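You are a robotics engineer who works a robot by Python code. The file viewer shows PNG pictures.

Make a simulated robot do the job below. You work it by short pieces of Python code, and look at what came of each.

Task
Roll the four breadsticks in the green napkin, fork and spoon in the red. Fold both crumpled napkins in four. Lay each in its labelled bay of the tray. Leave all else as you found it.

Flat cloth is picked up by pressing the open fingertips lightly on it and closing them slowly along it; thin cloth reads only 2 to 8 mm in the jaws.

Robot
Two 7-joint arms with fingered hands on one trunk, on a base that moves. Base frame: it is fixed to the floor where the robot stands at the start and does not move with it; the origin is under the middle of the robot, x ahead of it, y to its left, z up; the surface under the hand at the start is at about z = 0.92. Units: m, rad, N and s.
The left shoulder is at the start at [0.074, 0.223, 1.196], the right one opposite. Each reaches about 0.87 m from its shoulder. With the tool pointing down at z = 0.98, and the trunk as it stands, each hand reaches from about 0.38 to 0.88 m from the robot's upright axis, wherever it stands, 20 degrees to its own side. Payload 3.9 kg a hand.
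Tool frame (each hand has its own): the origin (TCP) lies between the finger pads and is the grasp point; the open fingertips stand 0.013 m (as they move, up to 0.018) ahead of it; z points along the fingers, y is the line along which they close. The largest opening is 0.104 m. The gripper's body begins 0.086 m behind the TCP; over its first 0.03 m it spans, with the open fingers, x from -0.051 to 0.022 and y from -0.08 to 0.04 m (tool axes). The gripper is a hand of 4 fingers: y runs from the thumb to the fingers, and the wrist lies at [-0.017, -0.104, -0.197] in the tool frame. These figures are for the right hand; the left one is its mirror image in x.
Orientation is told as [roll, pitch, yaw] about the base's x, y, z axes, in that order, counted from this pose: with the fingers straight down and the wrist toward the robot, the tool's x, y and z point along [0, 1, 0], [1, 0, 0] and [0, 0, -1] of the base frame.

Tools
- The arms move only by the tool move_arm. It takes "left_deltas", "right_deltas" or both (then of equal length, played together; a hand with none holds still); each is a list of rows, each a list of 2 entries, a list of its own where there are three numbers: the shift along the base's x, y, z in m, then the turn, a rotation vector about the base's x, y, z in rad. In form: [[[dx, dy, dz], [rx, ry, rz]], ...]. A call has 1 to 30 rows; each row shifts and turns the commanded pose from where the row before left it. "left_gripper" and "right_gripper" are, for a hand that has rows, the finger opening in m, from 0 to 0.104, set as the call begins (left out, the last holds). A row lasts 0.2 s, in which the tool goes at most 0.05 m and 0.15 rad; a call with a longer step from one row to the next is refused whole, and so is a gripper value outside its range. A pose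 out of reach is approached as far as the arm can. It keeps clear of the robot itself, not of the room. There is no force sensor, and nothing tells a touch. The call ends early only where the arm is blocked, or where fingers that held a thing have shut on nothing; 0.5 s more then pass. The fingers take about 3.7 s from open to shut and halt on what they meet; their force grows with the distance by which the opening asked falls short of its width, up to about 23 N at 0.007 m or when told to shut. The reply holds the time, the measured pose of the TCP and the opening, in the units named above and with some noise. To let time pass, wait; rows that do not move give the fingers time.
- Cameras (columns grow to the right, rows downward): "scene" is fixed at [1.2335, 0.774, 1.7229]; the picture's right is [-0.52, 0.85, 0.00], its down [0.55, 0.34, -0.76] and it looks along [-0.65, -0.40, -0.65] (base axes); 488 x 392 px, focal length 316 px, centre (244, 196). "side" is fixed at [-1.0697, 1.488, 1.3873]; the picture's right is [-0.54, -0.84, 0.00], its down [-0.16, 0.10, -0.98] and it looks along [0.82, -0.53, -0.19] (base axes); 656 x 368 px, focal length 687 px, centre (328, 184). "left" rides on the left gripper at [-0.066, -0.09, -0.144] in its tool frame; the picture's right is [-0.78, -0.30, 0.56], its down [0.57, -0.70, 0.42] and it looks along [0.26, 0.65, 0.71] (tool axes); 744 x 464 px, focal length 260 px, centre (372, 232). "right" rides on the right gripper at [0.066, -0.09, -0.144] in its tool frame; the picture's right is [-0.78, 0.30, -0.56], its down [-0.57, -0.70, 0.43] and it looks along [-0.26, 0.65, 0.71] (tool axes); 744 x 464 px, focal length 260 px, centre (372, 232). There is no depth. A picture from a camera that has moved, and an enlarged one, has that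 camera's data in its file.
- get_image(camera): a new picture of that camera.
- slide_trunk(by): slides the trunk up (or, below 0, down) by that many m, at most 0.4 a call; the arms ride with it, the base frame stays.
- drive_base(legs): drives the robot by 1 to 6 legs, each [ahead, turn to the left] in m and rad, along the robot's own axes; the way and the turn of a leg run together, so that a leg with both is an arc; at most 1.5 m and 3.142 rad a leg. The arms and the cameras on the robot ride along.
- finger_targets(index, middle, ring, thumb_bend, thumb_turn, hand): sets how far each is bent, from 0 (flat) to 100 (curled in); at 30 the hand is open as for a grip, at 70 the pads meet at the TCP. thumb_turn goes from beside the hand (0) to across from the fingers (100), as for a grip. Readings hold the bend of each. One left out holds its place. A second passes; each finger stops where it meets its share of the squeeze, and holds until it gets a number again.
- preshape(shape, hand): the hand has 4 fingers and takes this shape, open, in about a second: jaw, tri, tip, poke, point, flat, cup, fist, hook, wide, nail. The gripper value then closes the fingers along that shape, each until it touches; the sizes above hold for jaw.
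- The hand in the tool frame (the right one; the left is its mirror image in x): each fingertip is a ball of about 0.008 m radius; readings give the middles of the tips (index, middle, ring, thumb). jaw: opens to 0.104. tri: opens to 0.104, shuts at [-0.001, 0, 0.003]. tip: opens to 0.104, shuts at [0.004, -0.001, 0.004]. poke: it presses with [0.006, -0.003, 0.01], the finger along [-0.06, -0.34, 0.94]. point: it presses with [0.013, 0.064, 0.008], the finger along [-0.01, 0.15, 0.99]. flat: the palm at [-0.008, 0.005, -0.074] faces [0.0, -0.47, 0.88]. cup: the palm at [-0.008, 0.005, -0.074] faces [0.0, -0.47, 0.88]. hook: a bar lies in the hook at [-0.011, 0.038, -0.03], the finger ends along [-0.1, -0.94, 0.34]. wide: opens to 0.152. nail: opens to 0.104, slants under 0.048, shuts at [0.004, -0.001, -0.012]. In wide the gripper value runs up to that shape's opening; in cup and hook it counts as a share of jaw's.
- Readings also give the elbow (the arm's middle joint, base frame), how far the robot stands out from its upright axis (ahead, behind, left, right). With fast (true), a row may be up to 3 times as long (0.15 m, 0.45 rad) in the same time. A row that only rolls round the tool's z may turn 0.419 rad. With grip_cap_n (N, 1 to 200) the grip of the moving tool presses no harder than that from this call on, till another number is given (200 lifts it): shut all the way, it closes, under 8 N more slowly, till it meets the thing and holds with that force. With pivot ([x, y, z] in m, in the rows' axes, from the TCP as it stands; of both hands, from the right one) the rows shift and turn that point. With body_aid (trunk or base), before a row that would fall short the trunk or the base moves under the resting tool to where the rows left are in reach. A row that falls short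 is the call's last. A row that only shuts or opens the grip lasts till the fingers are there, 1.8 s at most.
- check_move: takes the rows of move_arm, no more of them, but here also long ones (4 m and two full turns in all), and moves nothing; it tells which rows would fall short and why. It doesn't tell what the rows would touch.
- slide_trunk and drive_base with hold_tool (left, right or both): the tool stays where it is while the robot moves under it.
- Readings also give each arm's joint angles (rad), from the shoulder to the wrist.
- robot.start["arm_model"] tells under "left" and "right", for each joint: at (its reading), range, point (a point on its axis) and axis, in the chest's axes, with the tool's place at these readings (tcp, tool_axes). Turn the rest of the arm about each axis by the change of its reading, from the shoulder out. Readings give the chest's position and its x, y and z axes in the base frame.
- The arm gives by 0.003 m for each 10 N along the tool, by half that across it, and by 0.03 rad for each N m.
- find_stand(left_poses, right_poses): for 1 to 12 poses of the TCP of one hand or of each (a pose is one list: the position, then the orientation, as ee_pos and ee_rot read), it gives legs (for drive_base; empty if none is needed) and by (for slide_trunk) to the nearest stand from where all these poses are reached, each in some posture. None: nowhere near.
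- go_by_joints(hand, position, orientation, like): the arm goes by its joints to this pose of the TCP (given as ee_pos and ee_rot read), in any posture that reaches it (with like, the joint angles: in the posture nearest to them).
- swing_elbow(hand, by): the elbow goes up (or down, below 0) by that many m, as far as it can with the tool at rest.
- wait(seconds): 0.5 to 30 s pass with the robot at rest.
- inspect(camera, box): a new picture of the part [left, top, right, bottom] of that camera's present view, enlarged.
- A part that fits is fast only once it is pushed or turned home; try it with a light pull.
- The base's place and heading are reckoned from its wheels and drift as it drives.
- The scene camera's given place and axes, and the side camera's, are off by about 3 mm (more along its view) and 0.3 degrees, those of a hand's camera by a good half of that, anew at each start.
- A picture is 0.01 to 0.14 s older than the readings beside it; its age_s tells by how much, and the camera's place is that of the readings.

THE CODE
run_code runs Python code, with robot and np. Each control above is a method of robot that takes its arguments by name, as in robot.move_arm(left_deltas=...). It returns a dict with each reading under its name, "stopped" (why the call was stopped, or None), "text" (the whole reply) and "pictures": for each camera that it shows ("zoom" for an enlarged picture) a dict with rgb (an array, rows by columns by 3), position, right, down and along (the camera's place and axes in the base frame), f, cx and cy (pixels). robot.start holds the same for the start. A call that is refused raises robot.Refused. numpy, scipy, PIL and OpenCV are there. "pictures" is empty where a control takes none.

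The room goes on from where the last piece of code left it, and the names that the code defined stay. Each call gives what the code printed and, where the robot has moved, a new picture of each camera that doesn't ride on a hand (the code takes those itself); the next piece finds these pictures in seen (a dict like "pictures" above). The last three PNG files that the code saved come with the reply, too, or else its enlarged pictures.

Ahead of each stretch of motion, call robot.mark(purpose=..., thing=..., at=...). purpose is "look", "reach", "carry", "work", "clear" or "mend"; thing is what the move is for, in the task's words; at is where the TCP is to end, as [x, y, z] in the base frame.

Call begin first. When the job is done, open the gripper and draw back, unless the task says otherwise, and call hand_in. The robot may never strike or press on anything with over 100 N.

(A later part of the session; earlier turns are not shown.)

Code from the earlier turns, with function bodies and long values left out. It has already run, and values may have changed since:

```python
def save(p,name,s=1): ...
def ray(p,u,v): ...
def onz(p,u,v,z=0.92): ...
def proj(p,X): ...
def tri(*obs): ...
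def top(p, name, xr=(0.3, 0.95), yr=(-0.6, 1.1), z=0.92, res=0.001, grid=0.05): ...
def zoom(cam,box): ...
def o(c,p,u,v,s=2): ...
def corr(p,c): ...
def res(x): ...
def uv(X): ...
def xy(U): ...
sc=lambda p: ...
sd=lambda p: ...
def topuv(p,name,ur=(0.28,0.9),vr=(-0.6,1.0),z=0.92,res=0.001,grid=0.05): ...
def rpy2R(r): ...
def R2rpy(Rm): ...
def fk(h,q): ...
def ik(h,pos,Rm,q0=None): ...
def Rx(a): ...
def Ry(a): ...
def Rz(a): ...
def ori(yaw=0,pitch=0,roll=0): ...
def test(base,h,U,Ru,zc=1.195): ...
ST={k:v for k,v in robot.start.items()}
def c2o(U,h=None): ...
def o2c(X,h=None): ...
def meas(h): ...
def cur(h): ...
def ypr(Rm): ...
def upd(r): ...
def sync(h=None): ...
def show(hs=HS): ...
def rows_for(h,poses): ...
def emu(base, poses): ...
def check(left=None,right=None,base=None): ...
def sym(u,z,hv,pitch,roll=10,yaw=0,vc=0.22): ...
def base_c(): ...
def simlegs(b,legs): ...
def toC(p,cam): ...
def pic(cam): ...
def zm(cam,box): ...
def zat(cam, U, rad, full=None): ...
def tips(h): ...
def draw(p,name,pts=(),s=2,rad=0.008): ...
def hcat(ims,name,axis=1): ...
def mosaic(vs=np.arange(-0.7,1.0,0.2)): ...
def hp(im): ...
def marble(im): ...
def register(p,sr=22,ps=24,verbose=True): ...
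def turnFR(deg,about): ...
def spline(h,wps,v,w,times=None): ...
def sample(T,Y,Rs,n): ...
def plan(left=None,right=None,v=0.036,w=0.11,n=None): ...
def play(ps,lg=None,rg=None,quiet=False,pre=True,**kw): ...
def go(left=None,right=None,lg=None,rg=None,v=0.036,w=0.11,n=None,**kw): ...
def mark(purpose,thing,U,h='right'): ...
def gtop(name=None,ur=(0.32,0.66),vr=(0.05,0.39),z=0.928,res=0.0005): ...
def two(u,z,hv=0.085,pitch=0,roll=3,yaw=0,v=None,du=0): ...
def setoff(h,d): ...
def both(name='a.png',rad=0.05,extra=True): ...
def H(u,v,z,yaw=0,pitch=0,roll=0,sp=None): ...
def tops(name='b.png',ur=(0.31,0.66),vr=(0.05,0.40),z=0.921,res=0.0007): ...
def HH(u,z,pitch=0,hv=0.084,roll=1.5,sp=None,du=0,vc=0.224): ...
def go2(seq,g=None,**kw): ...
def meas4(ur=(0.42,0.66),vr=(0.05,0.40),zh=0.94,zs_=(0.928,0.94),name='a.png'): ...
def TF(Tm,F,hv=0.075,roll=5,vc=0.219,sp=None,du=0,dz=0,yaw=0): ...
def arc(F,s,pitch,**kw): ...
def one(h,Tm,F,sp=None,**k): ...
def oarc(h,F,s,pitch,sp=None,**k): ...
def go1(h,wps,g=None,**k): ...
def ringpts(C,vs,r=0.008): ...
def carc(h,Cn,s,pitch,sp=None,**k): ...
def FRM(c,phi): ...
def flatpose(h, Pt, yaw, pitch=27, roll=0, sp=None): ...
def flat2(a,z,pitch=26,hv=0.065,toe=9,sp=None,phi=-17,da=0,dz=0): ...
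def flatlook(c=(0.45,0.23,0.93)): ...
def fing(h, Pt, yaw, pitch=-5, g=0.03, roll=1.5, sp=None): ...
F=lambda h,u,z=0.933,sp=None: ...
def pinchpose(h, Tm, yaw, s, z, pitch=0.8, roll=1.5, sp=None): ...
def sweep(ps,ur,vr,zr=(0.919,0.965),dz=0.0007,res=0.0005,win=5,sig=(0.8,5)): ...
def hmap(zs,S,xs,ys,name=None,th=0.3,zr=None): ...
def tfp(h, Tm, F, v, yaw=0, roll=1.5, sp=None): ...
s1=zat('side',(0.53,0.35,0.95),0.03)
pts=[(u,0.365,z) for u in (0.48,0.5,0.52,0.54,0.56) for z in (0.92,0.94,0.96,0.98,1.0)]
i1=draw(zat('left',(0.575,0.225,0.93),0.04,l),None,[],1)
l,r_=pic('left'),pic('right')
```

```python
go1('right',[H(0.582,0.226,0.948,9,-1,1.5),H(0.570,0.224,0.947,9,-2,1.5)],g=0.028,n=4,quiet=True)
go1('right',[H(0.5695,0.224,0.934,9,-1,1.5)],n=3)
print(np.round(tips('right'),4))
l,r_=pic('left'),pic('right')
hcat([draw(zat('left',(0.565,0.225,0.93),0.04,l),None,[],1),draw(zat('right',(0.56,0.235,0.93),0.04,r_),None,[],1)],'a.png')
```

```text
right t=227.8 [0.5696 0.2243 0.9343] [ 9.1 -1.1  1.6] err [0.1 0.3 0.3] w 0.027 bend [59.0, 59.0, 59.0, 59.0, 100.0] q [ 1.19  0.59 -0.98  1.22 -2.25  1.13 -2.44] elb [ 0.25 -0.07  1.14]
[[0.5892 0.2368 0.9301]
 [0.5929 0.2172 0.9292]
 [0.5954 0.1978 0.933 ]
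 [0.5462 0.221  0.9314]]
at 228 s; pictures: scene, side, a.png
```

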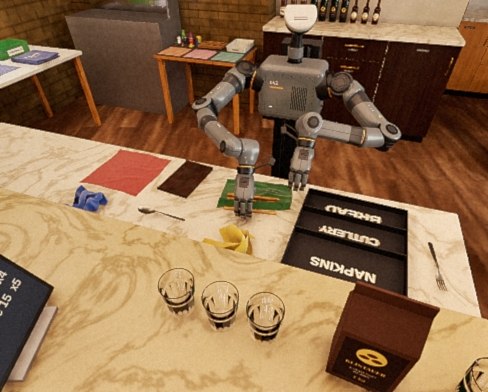

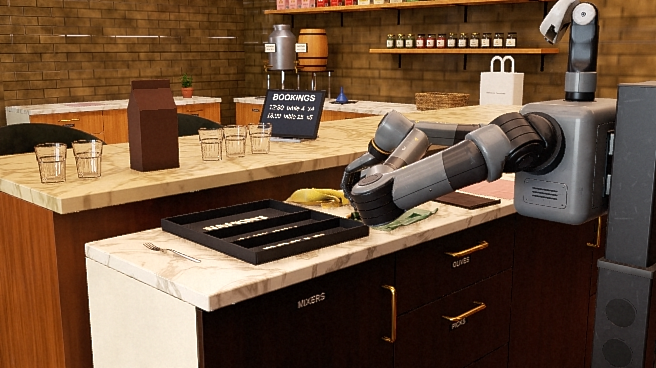

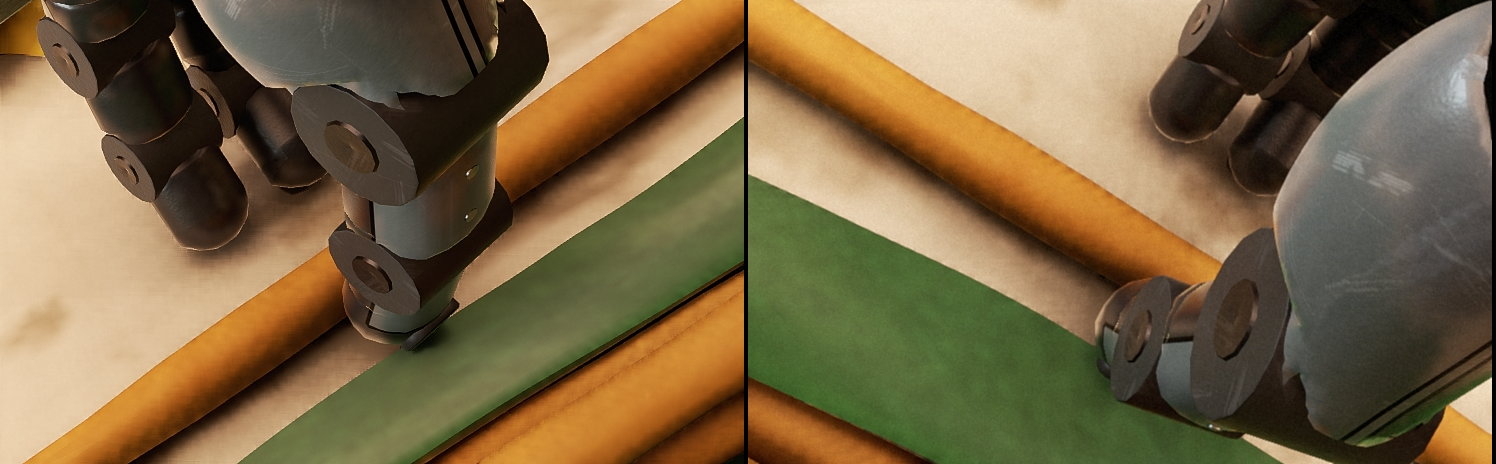

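```python
go1('right',[H(0.571,0.224,0.9330,9,0.5,1.5)],g=0.0,n=4,grip_cap_n=8)
if ST['right_grip_width']>0.007:
    mark('carry','breadstick',(0.48,0.214,0.965),'right')
    go([H(0.45,0.375,1.0,8,0,-4),H(0.45,0.39,1.005,8,0,-4),H(0.45,0.39,1.005,8,0,-4)],[H(0.571,0.224,0.955,9,0.5,1.5,0.5),H(0.53,0.219,0.978,8,0,1.5),H(0.478,0.214,0.962,7,0,1.5)],v=0.025)
    meas4(ur=(0.40,0.60),vr=(0.07,0.39),zh=0.956,zs_=(0.927,0.956),name='a.png')
    both('b.png',extra=False)
```

```text
right t=229.1 [0.5711 0.2243 0.9335] [9.2 0.3 1.4] err [0.1 0.3 0.5] w 0.0074 bend [70.0, 70.0, 70.0, 62.0, 100.0] q [ 1.18  0.6  -0.98  1.24 -2.27  1.12 -2.42] elb [ 0.25 -0.07  1.14]
STOPPED: stopped in row 5 (right hand): the held thing left the tool; the commanded pose is now the measured one
t: 230.3
left_ee_pos: [0.3547, 0.4842, 1.0075]
left_ee_rot: [-0.07, 0.004, 0.36]
left_grip_width: 0.0319
left_shape: jaw
left_bend: [59.0, 59.0, 59.0, 58.0, 100.0]
left_fingertips: [[-0.0088, 0.0229, 0.0028], [0.0114, 0.023, 0.0041], [0.031, 0.0226, -0.0003], [0.0002, -0.0238, 0.0031]]
left_joint angles: [0.689, 1.058, -0.689, 2.236, 0.712, -1.522, 1.253]
left_elbow: [-0.014, 0.688, 1.104]
right_ee_pos: [0.4324, 0.3222, 0.971]
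right_ee_rot: [0.023, -0.003, 0.346]
right_grip_width: 0.0
right_shape: jaw
right_bend: [70.0, 71.0, 71.0, 70.0, 100.0]
right_fingertips: [[0.0065, 0.0049, 0.0037], [-0.
left t=230.3 [0.4486 0.3906 1.0055] [ 8.  -0.2 -4. ] err [-1.4  0.6  0.5] w 0.0319 bend [59.0, 59.0, 59.0, 58.0, 100.0] q [ 0.69  1.06 -0.69  2.24  0.71 -1.52  1.25] elb [0.14 0.68 1.1 ]
right t=230.3 [0.4889 0.2155 0.968 ] [7.2 0.2 1.3] err [10.9  1.5  6. ] w 0.0 bend [70.0, 71.0, 71.0, 70.0, 100.0] q [ 1.17  0.78 -0.98  1.65 -2.27  1.3  -2.19] elb [ 0.24 -0.12  1.15]
Traceback (most recent call last):
  File "code92", line 4, in <module>
    go([H(0.45,0.375,1.0,8,0,-4),H(0.45,0.39,1.005,8,0,-4),H(0.45,0.39,1.005,8,0,-4)],[H(0.571,0.224,0.955,9,0.5,1.5,0.5),H(0.53,0.219,0.978,8,0,1.5),H(0.478,0.214,0.962,7,0,1.5)],v=0.025)
    ~~^^^^^^^^^^^^^^^^^^^^^^^^^^^^^^^^^^^^^^^^^^^^^^^^^^^^^^^^^^^^^^^^^^^^^^^^^^^^^^^^^^^^^^^^^^^^^^^^^^^^^^^^^^^^^^^^^^^^^^^^^^^^^^^^^^^^^^^^^^^^^^^^^^^^^^^^^^^^^^^^^^^^^^^^^^^^^^^^^^^^^^
  File "code13", line 48, in go
    return play(plan(left,right,v,w,n),lg,rg,**kw)
  File "code13", line 42, in play
    print(r['text'][:600]); show(list(ps)); sync(); raise RuntimeError('stopped')
                                                    ^^^^^^^^^^^^^^^^^^^^^^^^^^^^^
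RuntimeError: stopped
at 230 s; pictures: scene, side
```

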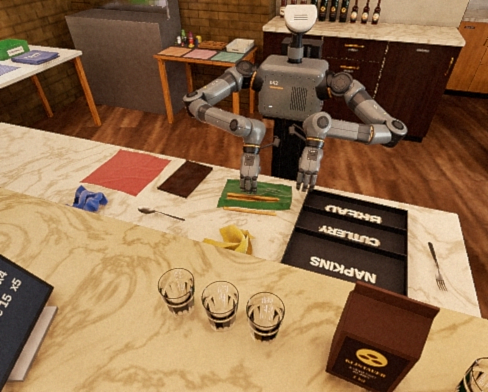

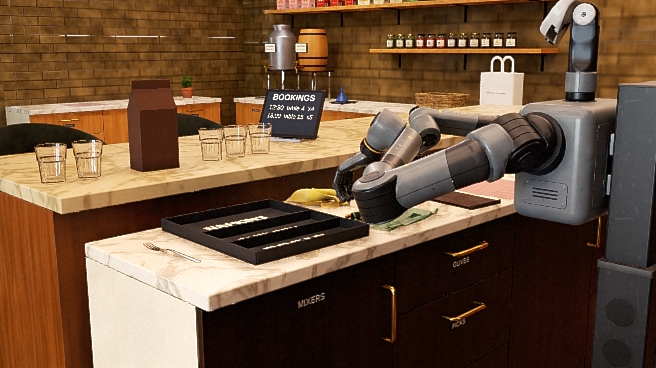

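```python
meas4(ur=(0.44,0.62),vr=(0.07,0.39),zh=0.926,zs_=(0.926,0.94),name='a.png')
both('b.png',extra=False)
```

```text
at 230 s; pictures: a.png, b.png
```

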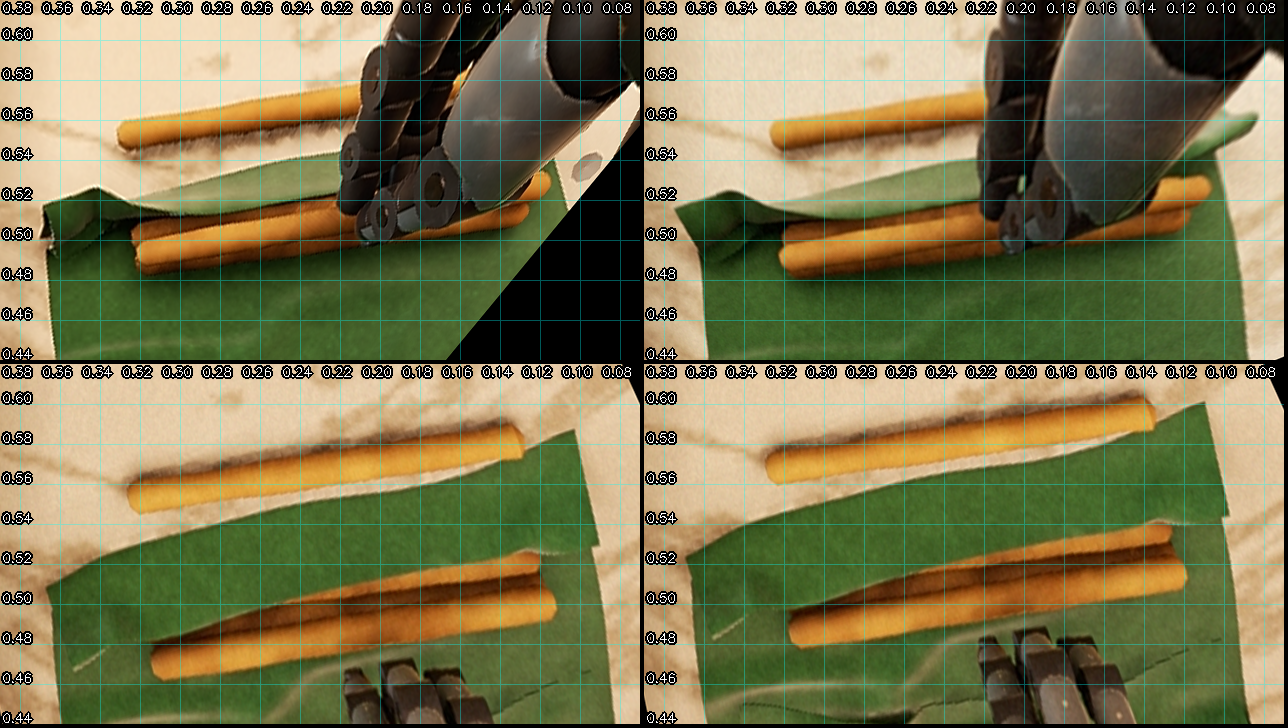

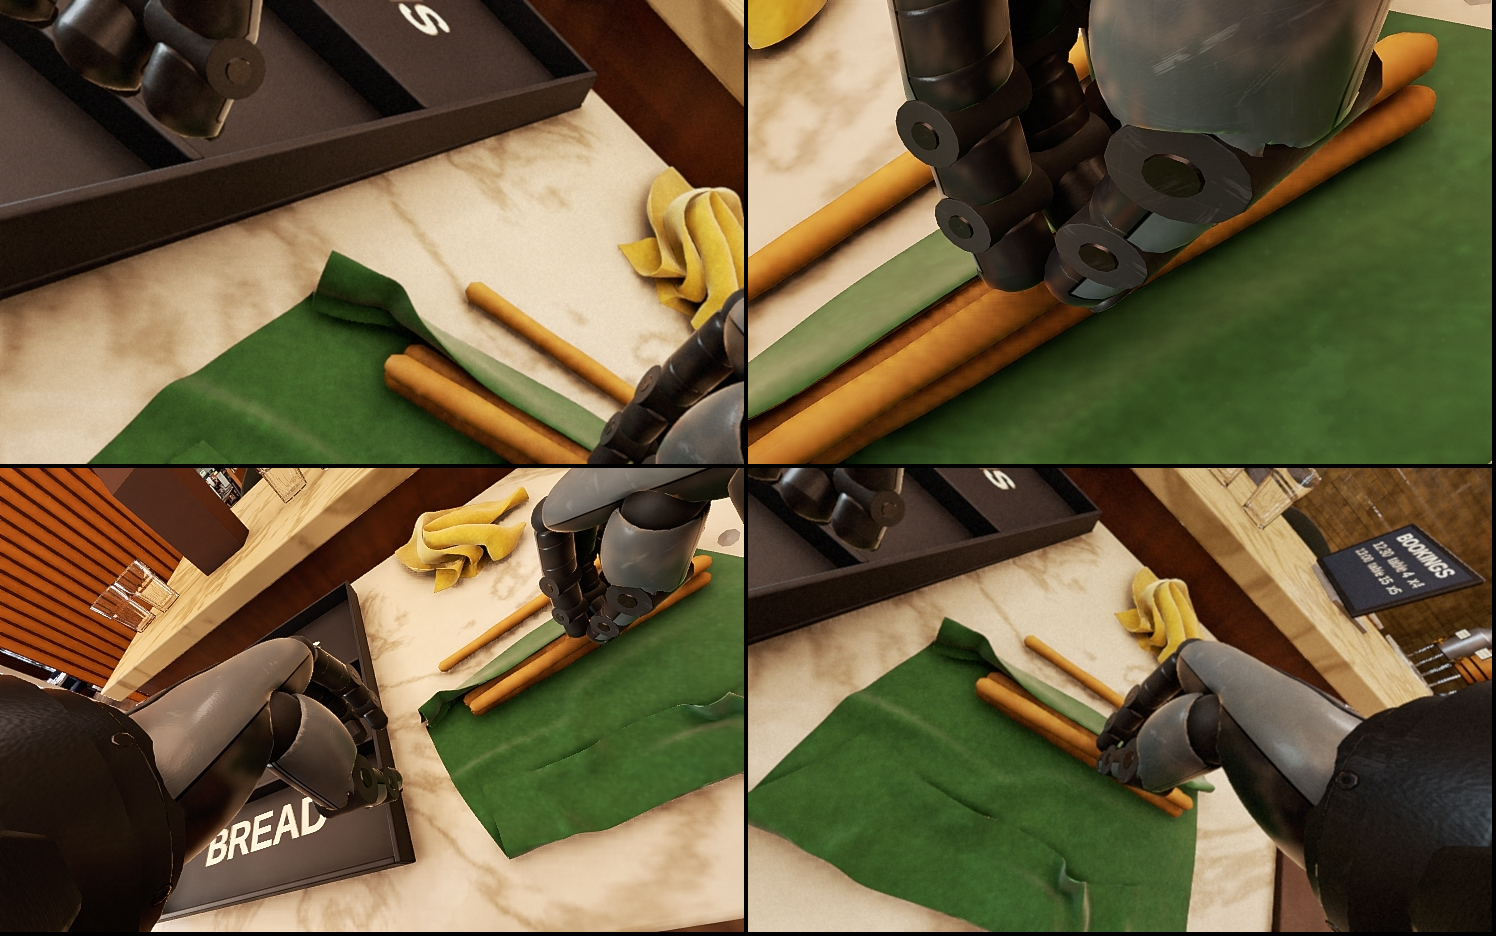

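```python
mark('mend','breadstick',(0.569,0.226,0.933),'right')
go1('right',[H(0.535,0.221,0.975,7.5,0,1.5),H(0.567,0.226,0.958,7.5,0,1.5)],g=0.026,v=0.025,quiet=True)
go1('right',[H(0.5685,0.226,0.9330,7.5,0,1.5)],n=3)
l,r_=pic('left'),pic('right')
i1=draw(zat('left',(0.567,0.225,0.93),0.04,l),None,[],1)
go1('right',[H(0.5685,0.226,0.9330,7.5,0,1.5)],g=0.0,n=5,grip_cap_n=8)
print(np.round(tips('right'),4))
l,r_=pic('left'),pic('right')
hcat([i1,draw(zat('left',(0.567,0.225,0.93),0.04,l),None,[],1)],'a.png')
```

```text
right t=232.8 [0.5696 0.2263 0.9333] [7.6 0.1 1.3] err [1.1 0.3 0.3] w 0.0255 bend [60.0, 60.0, 60.0, 60.0, 100.0] q [ 1.21  0.6  -1.02  1.24 -2.26  1.12 -2.37] elb [ 0.26 -0.07  1.15]
right t=234.7 [0.5693 0.2262 0.9336] [ 7.6 -0.   1.4] err [0.8 0.2 0.6] w 0.0072 bend [68.0, 68.0, 69.0, 66.0, 100.0] q [ 1.21  0.6  -1.02  1.24 -2.26  1.13 -2.37] elb [ 0.26 -0.07  1.15]
[[0.5785 0.2354 0.9304]
 [0.5817 0.2164 0.9301]
 [0.5831 0.1975 0.9324]
 [0.5558 0.2242 0.931 ]]
at 235 s; pictures: scene, side, a.png
```

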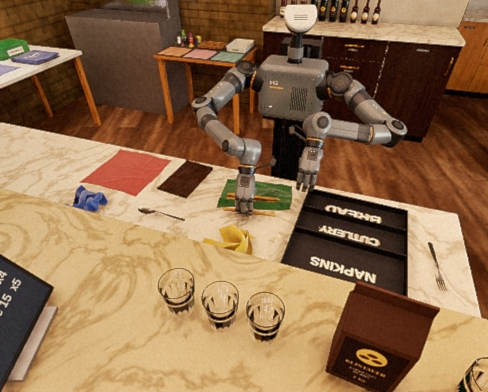

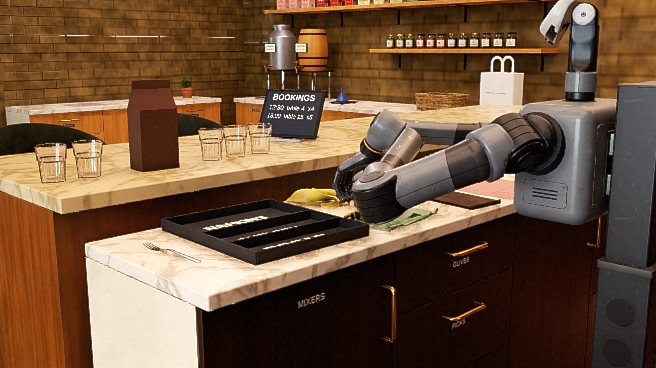

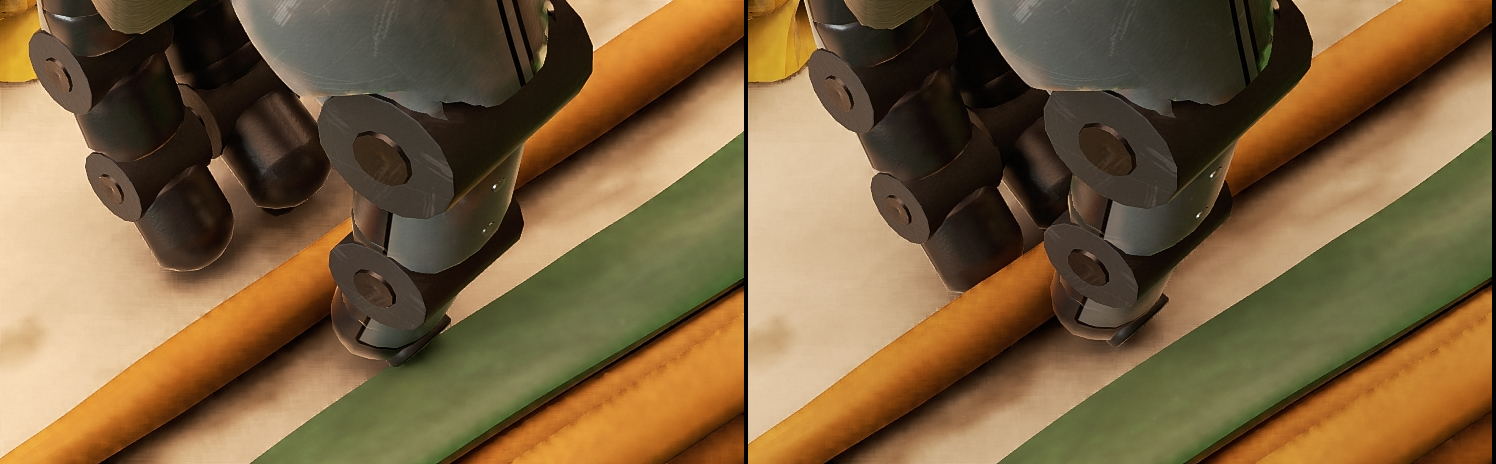

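```python
go1('right',[H(0.568,0.226,0.9305,7.5,0.5,1.5)],g=0.016,n=2)
go1('right',[H(0.568,0.226,0.9305,7.5,0.5,1.5)],g=0.0,n=3,grip_cap_n=8)
print(np.round(tips('right'),4))
l,r_=pic('left'),pic('right')
hcat([draw(zat('left',(0.567,0.225,0.93),0.04,l),None,[],1),draw(zat('right',(0.567,0.235,0.93),0.03,r_),None,[],1)],'a.png')
```

```text
right t=235.6 [0.5682 0.226  0.9333] [7.7 0.7 1.5] err [ 0.2 -0.   2.8] w 0.0129 bend [66.0, 65.0, 66.0, 64.0, 100.0] q [ 1.21  0.61 -1.02  1.25 -2.27  1.12 -2.36] elb [ 0.25 -0.07  1.14]
right t=236.7 [0.5683 0.2262 0.9333] [7.7 0.7 1.5] err [0.3 0.2 2.8] w 0.0086 bend [68.0, 68.0, 70.0, 64.0, 100.0] q [ 1.21  0.61 -1.02  1.25 -2.27  1.12 -2.36] elb [ 0.25 -0.07  1.14]
[[0.5763 0.2352 0.9295]
 [0.5801 0.2164 0.9289]
 [0.5808 0.1976 0.9322]
 [0.5534 0.2241 0.931 ]]
at 237 s; pictures: scene, side, a.png
```

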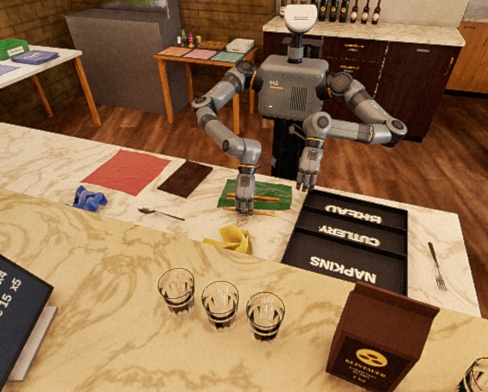

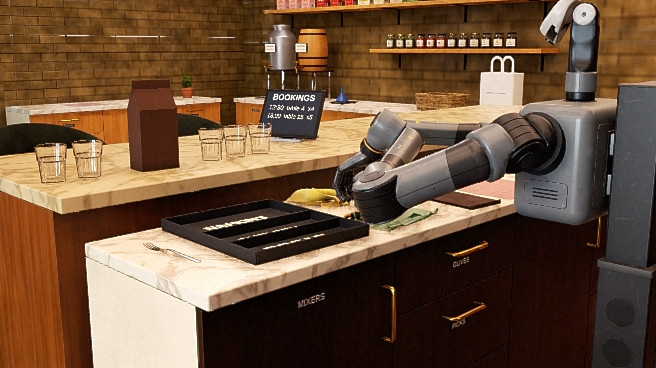

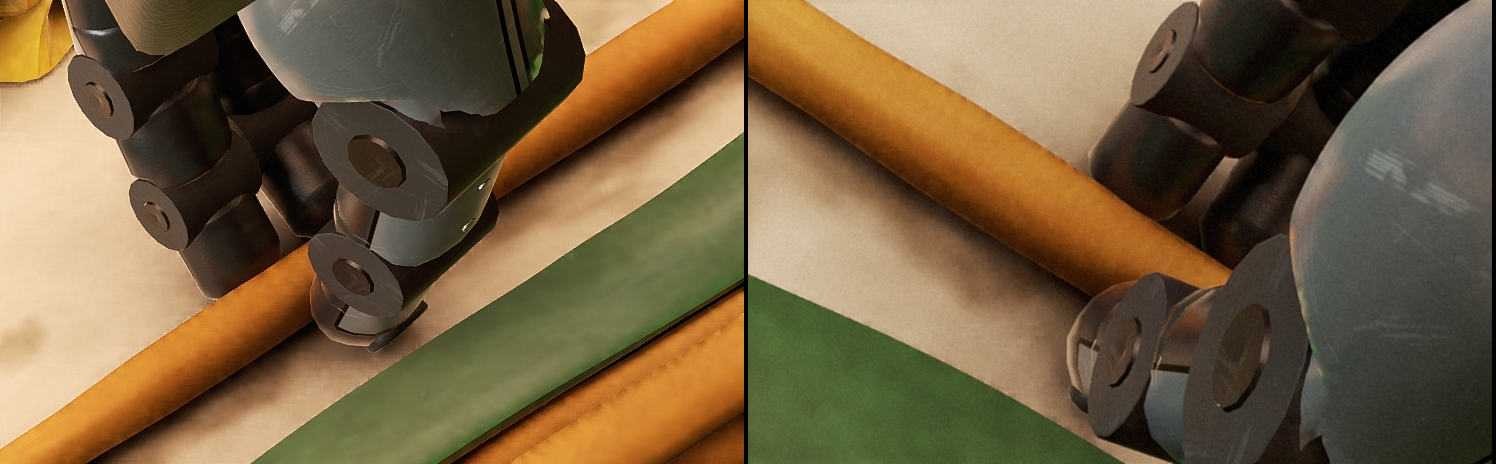

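```python
mark('mend','breadstick',(0.566,0.226,0.962),'right')
go1('right',[H(0.568,0.226,0.936,7.5,0.5,1.5,0.3),H(0.566,0.226,0.962,7.5,0.5,1.5)],g=0.0,v=0.009,grip_cap_n=8)
print(np.round(tips('right'),4))
l,r_=pic('left'),pic('right')
hcat([draw(zat('left',(0.567,0.225,0.95),0.06,l),None,[],1),draw(r_,None,[],1)],'a.png')
```

```text
right t=238.0 [0.5667 0.2252 0.962 ] [7.7 0.6 1.5] err [ 0.7 -0.8 -0. ] w 0.0082 bend [68.0, 68.0, 70.0, 64.0, 100.0] q [ 1.23  0.62 -0.98  1.28 -2.25  1.18 -2.38] elb [ 0.26 -0.08  1.15]
[[0.5764 0.2341 0.9583]
 [0.5785 0.2154 0.9576]
 [0.5792 0.1966 0.9609]
 [0.5519 0.2231 0.9597]]
at 238 s; pictures: scene, side, a.png
```

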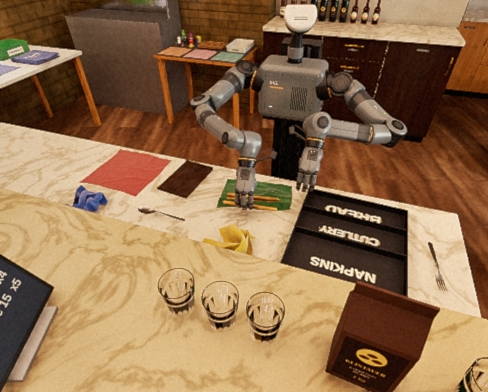

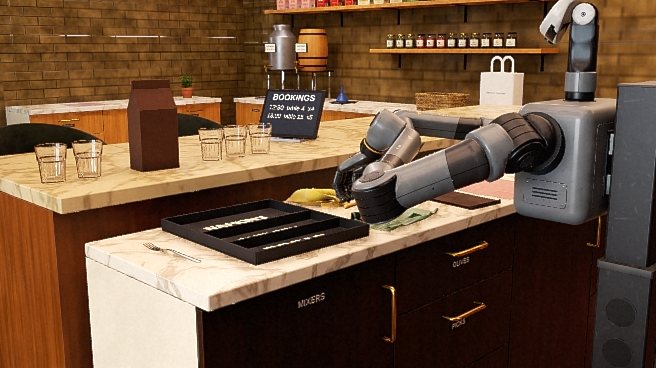

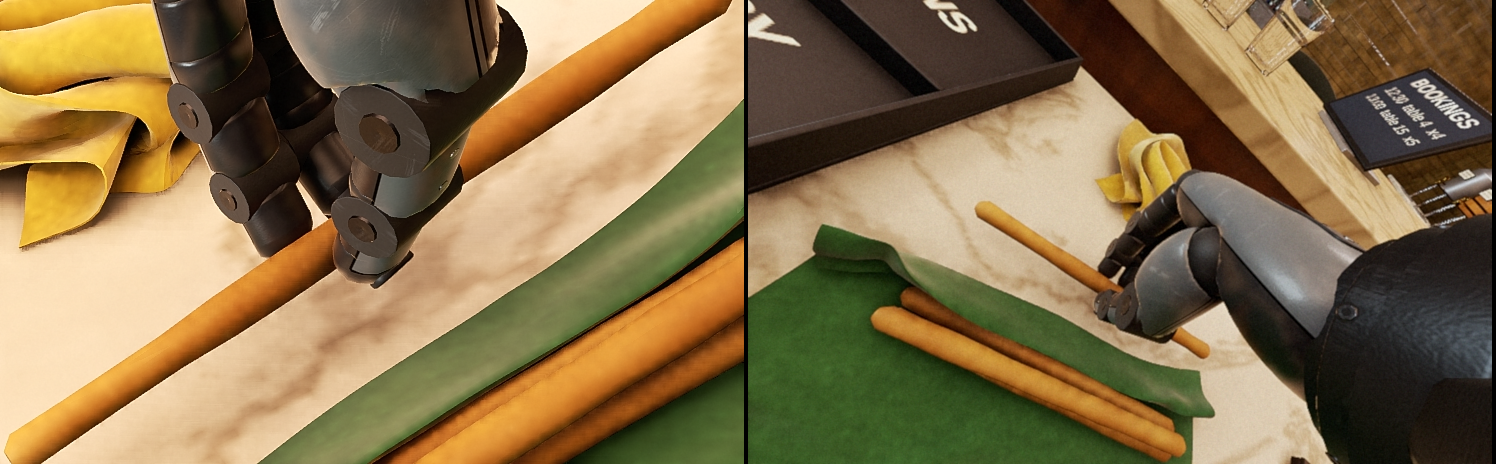

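```python
mark('carry','breadstick',(0.474,0.214,0.936),'right')
go1('right',[H(0.553,0.224,0.975,7.5,0.5,1.5),H(0.50,0.217,0.976,7,0.5,1.5),H(0.474,0.214,0.958,7,0.5,1.5)],v=0.02,quiet=True)
go1('right',[H(0.474,0.214,0.9360,7,0.5,1.5)],n=3)
l,r_=pic('left'),pic('right')
hcat([draw(zat('left',(0.48,0.225,0.93),0.075,l),None,[],1),draw(r_,None,[],1)],'a.png')
meas4(ur=(0.42,0.58),vr=(0.07,0.39),zh=0.927,zs_=(0.927,0.94),name='b.png')
```

```text
right t=240.6 [0.4745 0.2136 0.936 ] [7.1 0.4 1.3] err [ 0.5 -0.4 -0. ] w 0.0082 bend [68.0, 69.0, 70.0, 64.0, 100.0] q [ 1.13  0.79 -1.03  1.7  -2.32  1.26 -2.13] elb [ 0.23 -0.13  1.14]
at 241 s; pictures: scene, side, a.png, b.png
```

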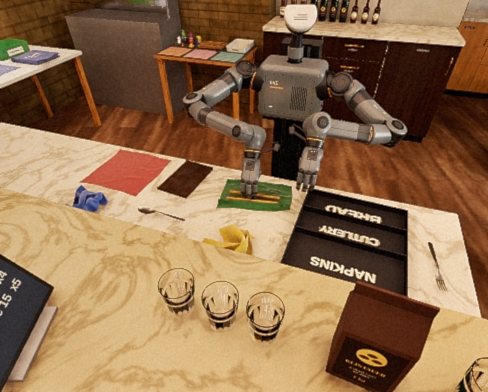

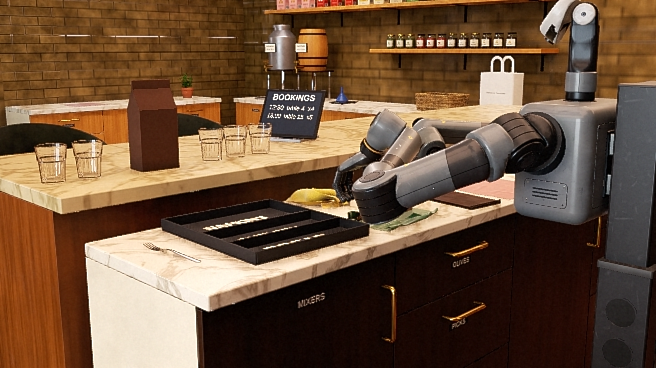

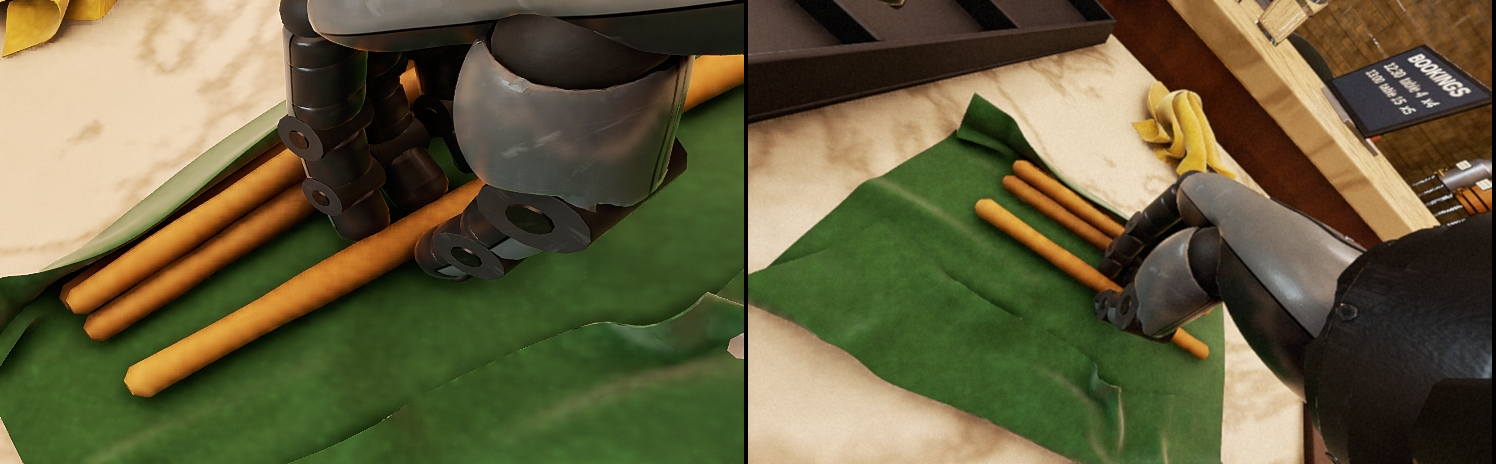

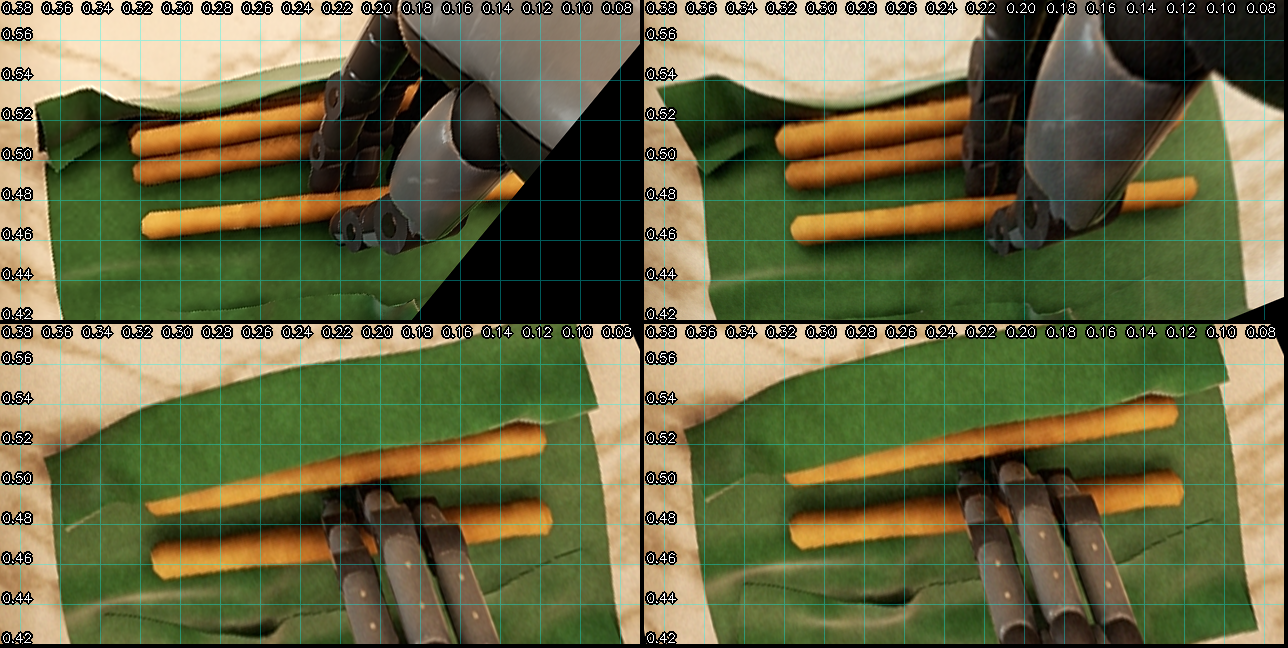

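```python
mark('clear','breadstick',(0.47,0.21,0.96),'right')
go1('right',[H(0.4705,0.2136,0.9362,7,0.5,1.5)],g=0.017,n=2,quiet=True)
mark('reach','green napkin',(0.55,0.11,0.99),'right')
go2([(H(0.46,0.385,1.003,8,0,-3),H(0.469,0.213,0.962,7,0,1.5)),(H(0.48,0.365,0.998,8,0,-2),H(0.495,0.17,0.99,8,0,1.5)),(H(0.505,0.345,0.99,8,0,-1.5),H(0.545,0.11,0.99,10,0,1.5))],g=0.028,v=0.03,grip_cap_n=20)
both()
meas4(ur=(0.44,0.62),vr=(0.07,0.39),zh=0.945,zs_=(0.927,0.945),name='c.png')
```

```text
left t=243.4 [0.5054 0.345  0.99  ] [ 8.   0.2 -1.3] err [ 0.4  0.  -0. ] w 0.0279 bend [59.0, 59.0, 59.0, 59.0, 100.0] q [ 0.88  0.85 -0.85  1.97  0.63 -1.53  1.23] elb [0.19 0.62 1.1 ]
right t=243.4 [0.5459 0.11   0.9899] [10.1  0.1  1.7] err [ 0.9  0.  -0.1] w 0.0293 bend [59.0, 59.0, 59.0, 59.0, 100.0] q [ 1.12  0.97 -0.91  1.5  -2.05  1.13 -2.55] elb [ 0.21 -0.17  1.17]
at 243 s; pictures: scene, side, a.png, b.png, c.png
```

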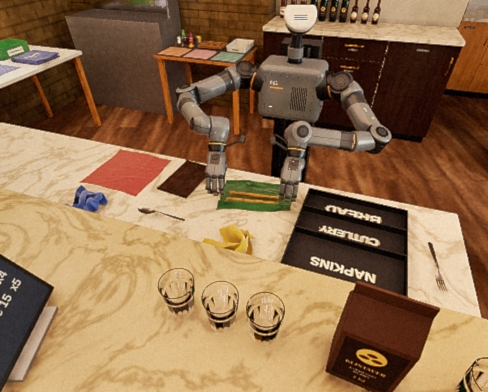

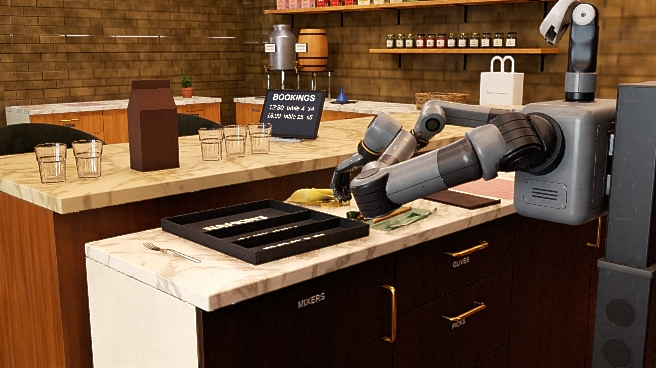

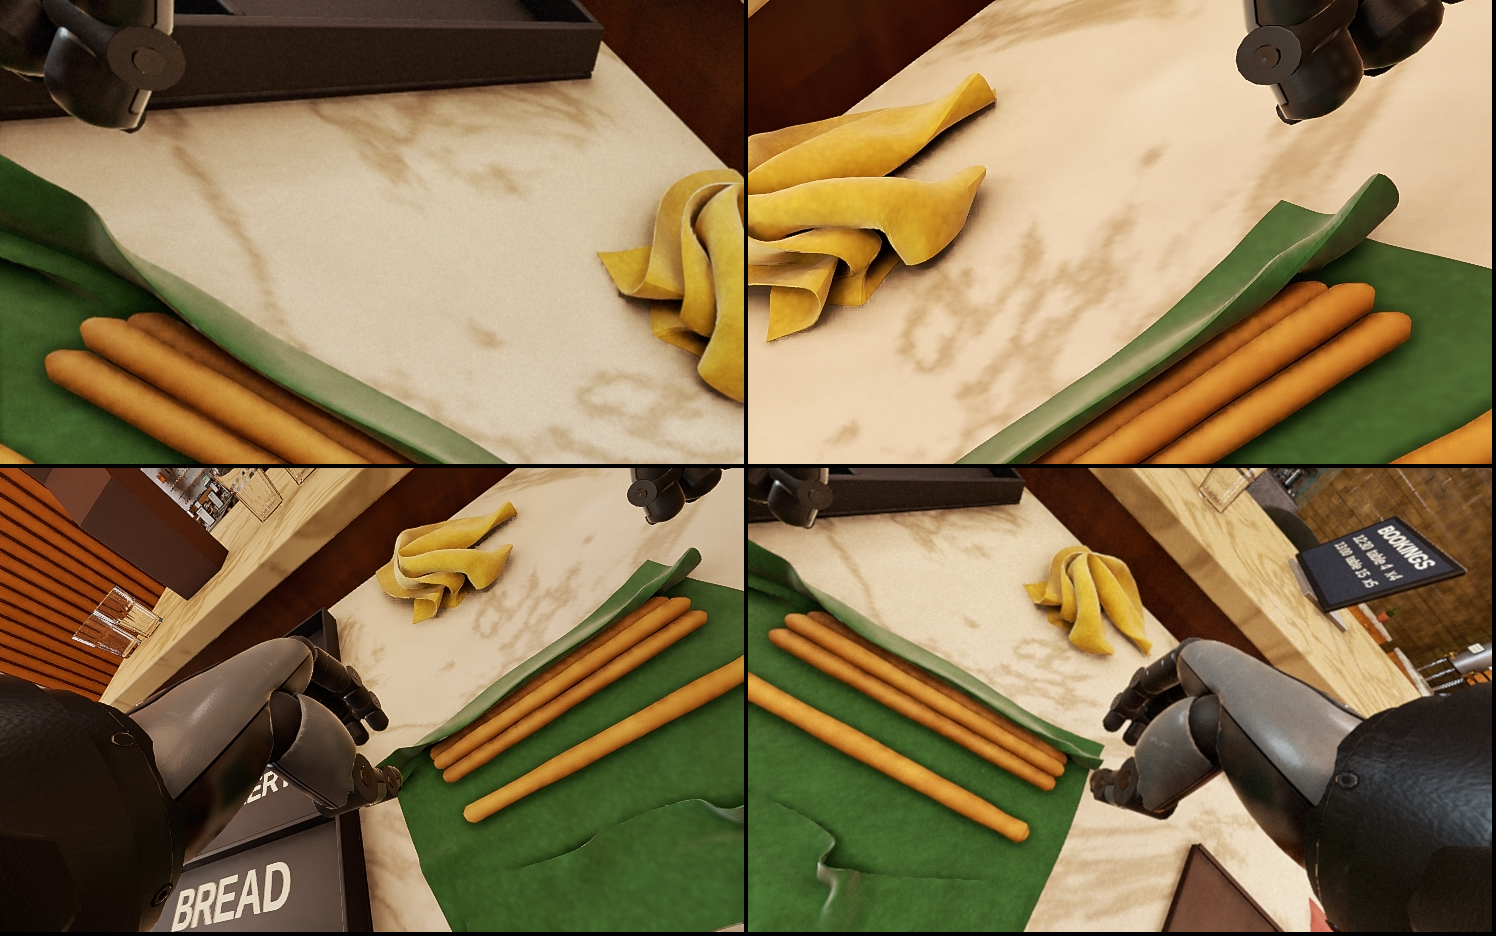

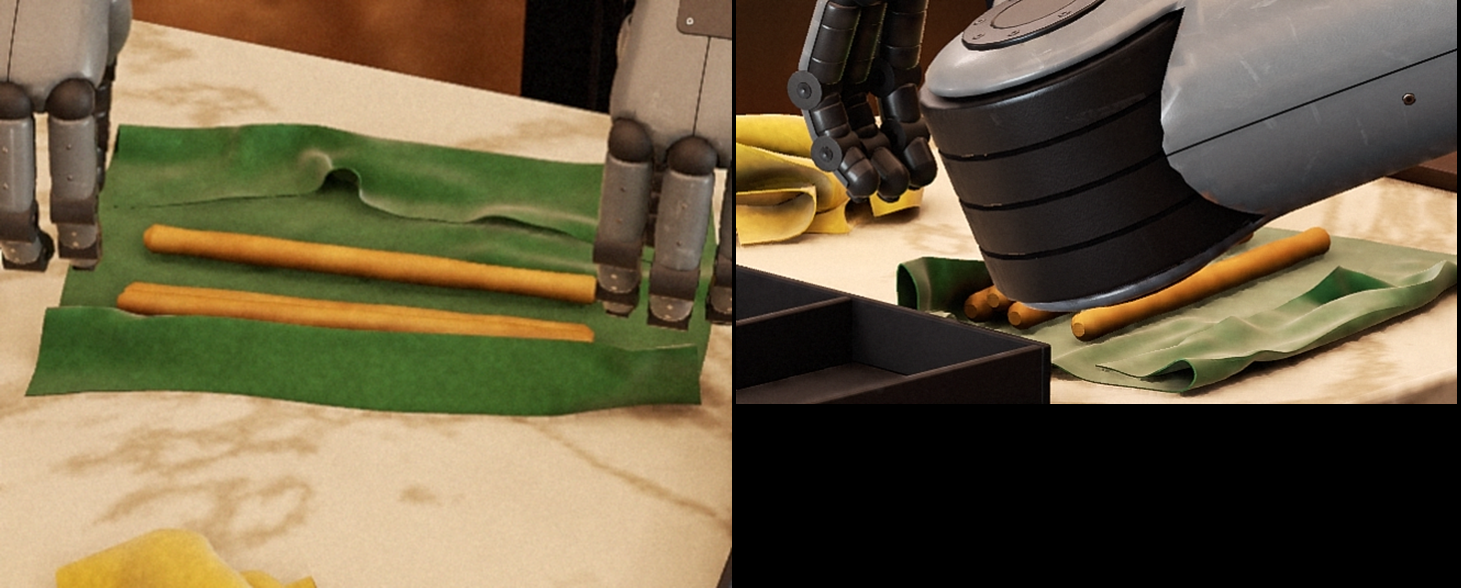

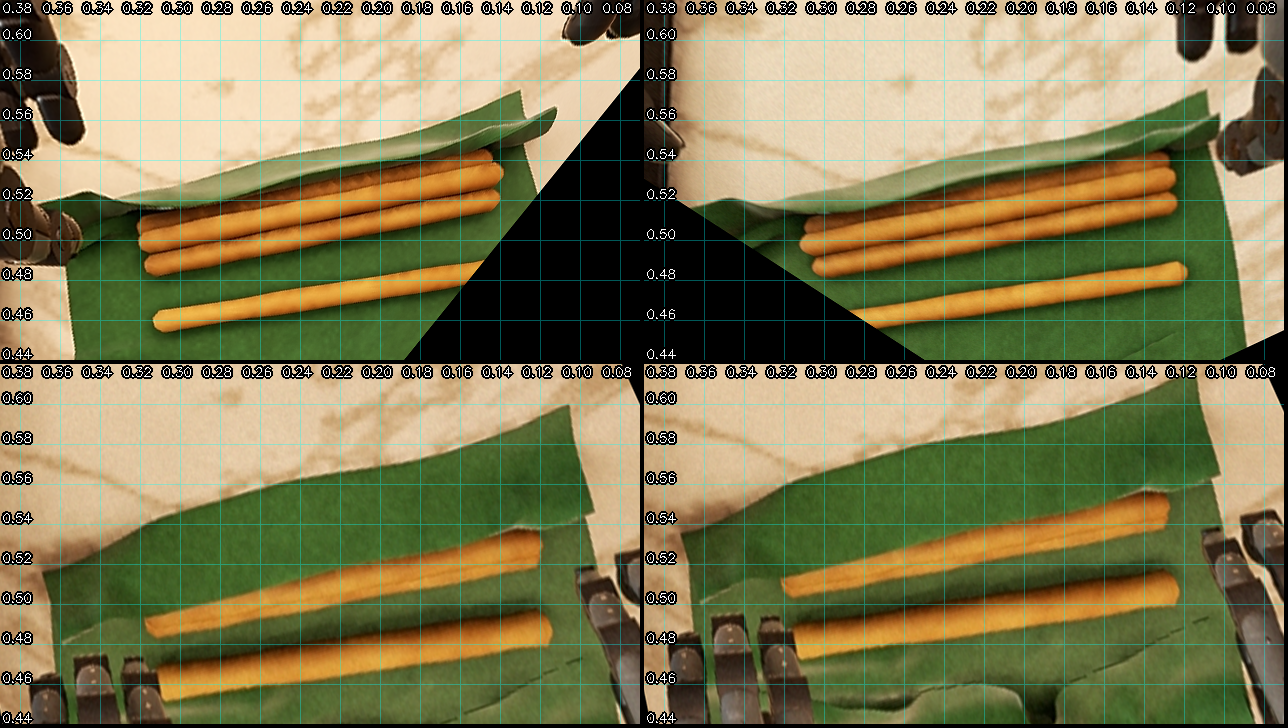

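```python
mark('reach','green napkin',(0.561,0.112,0.939),'right')
go([H(0.516,0.343,0.965,12,0,-1.5),H(0.516,0.343,0.943,12,0,-1.5,0.5)],[H(0.560,0.112,0.963,10,0,1.5),H(0.561,0.112,0.939,10,0,1.5,0.5)],v=0.02)
l,r_=pic('left'),pic('right')
i1=hcat([draw(zat('right',meas('left')[0],0.035,r_),None,[],1),draw(zat('left',meas('right')[0],0.035,l),None,[],1)],None)
go2([(cur('left'),cur('right'))],g=0.0,n=5,grip_cap_n=20)
l,r_=pic('left'),pic('right')
i2=hcat([draw(zat('right',meas('left')[0],0.035,r_),None,[],1),draw(zat('left',meas('right')[0],0.035,l),None,[],1)],None)
hcat([i1,i2],'a.png',0)
```

```text
left t=244.4 [0.516  0.3423 0.9433] [12.   0.3 -1.3] err [-0.  -0.7  0.3] w 0.0279 bend [59.0, 59.0, 59.0, 59.0, 100.0] q [ 0.84  0.78 -0.92  1.88  0.52 -1.49  1.3 ] elb [0.19 0.61 1.08]
right t=244.4 [0.5613 0.1125 0.9384] [10.  -0.   1.7] err [ 0.3  0.5 -0.6] w 0.0293 bend [59.0, 59.0, 59.0, 59.0, 100.0] q [ 1.08  0.9  -0.96  1.41 -2.1   1.04 -2.57] elb [ 0.21 -0.16  1.15]
left t=247.4 [0.5164 0.3424 0.943 ] [12.   0.2 -1.3] err [ 0.4 -0.6 -0. ] w 0.0 bend [69.0, 71.0, 72.0, 70.0, 100.0] q [ 0.84  0.78 -0.92  1.88  0.52 -1.49  1.3 ] elb [0.19 0.61 1.08]
right t=247.4 [0.5617 0.1121 0.938 ] [10.  -0.   1.7] err [ 0.7  0.1 -1. ] w 0.0 bend [69.0, 71.0, 72.0, 70.0, 100.0] q [ 1.08  0.9  -0.96  1.41 -2.1   1.04 -2.56] elb [ 0.21 -0.16  1.15]
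at 248 s; pictures: scene, side, a.png
```

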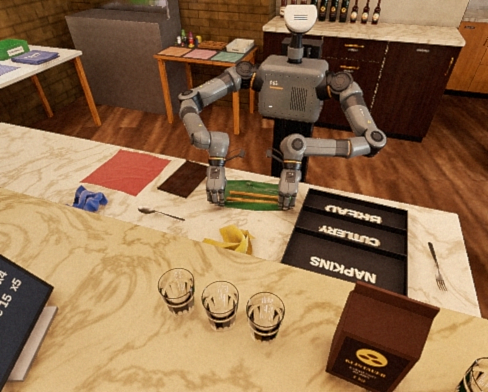

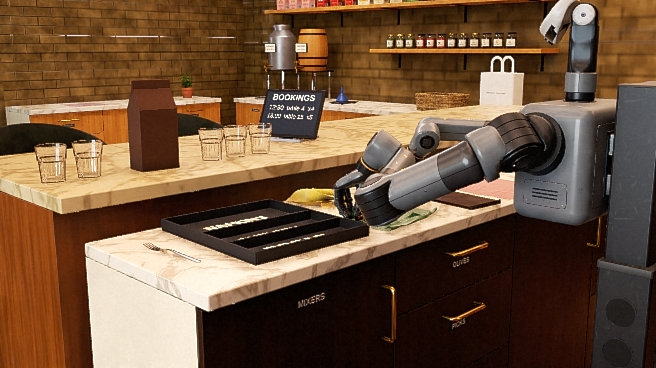

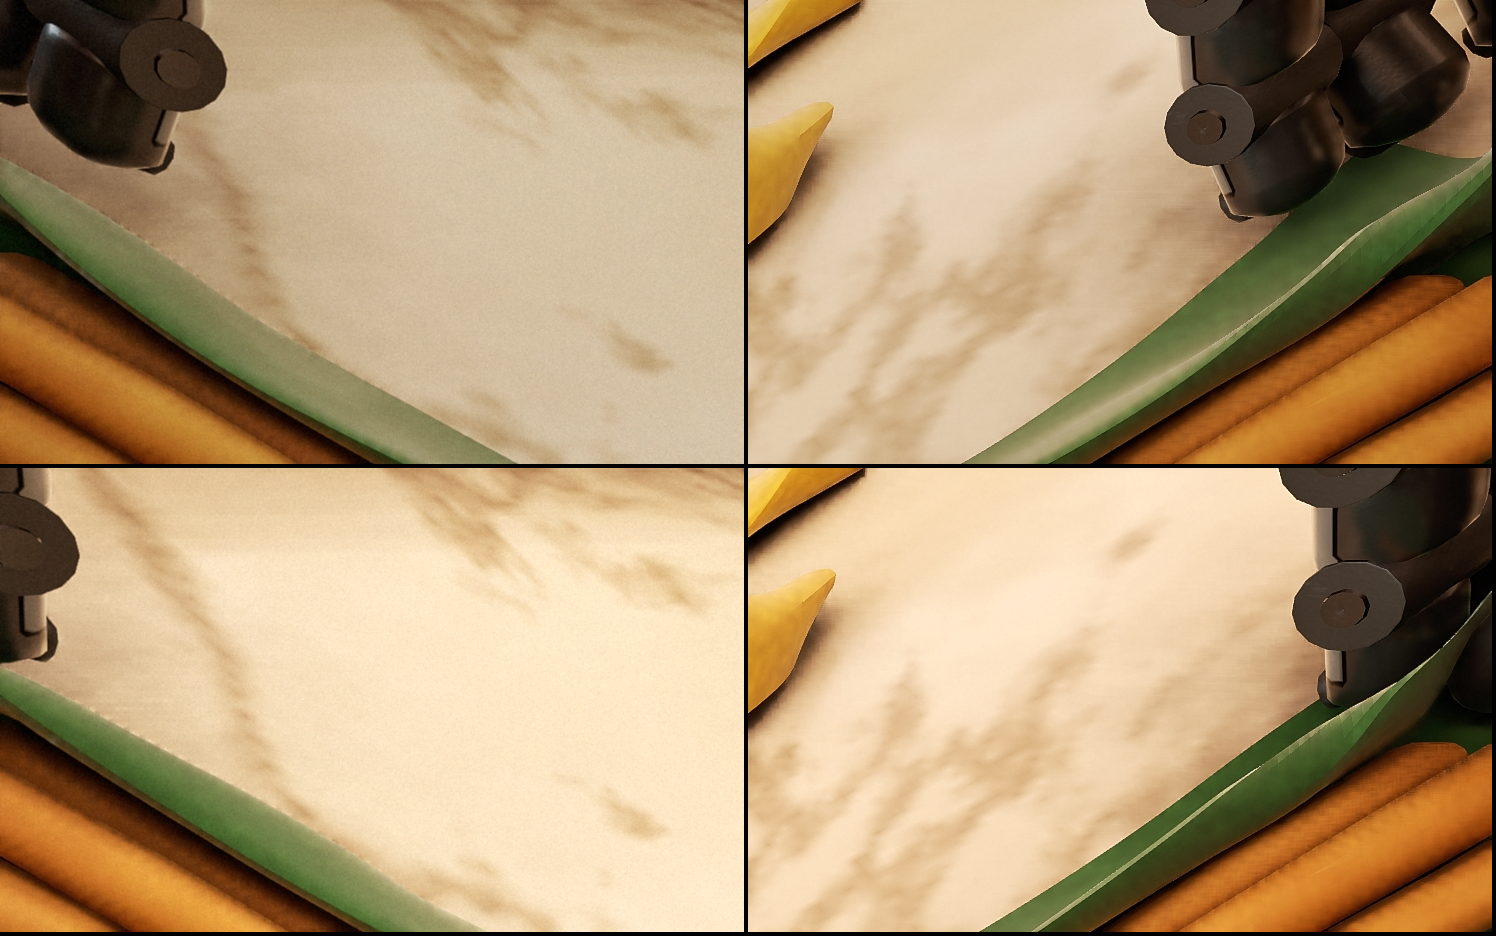

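```python
mark('work','green napkin',(0.52,0.104,0.962),'right')
go([H(0.508,0.342,0.958,10,2,-1.5),H(0.482,0.339,0.963,9,4,-1.5)],[H(0.550,0.109,0.956,10,2,1.5),H(0.518,0.103,0.963,9,4,1.5)],v=0.009)
both()
```

```text
left t=249.5 [0.4825 0.3389 0.9627] [ 9.2  3.9 -1.7] err [ 0.5 -0.1 -0.3] w 0.0 bend [69.0, 71.0, 72.0, 70.0, 100.0] q [ 0.79  0.86 -0.91  2.06  0.47 -1.51  1.34] elb [0.17 0.63 1.08]
right t=249.5 [0.5188 0.1026 0.9619] [9.  3.7 1.4] err [ 0.8 -0.4 -1.1] w 0.0 bend [69.0, 71.0, 72.0, 70.0, 100.0] q [ 1.01  1.05 -0.91  1.69 -2.16  1.07 -2.41] elb [ 0.19 -0.19  1.16]
at 250 s; pictures: scene, side, a.png, b.png
```

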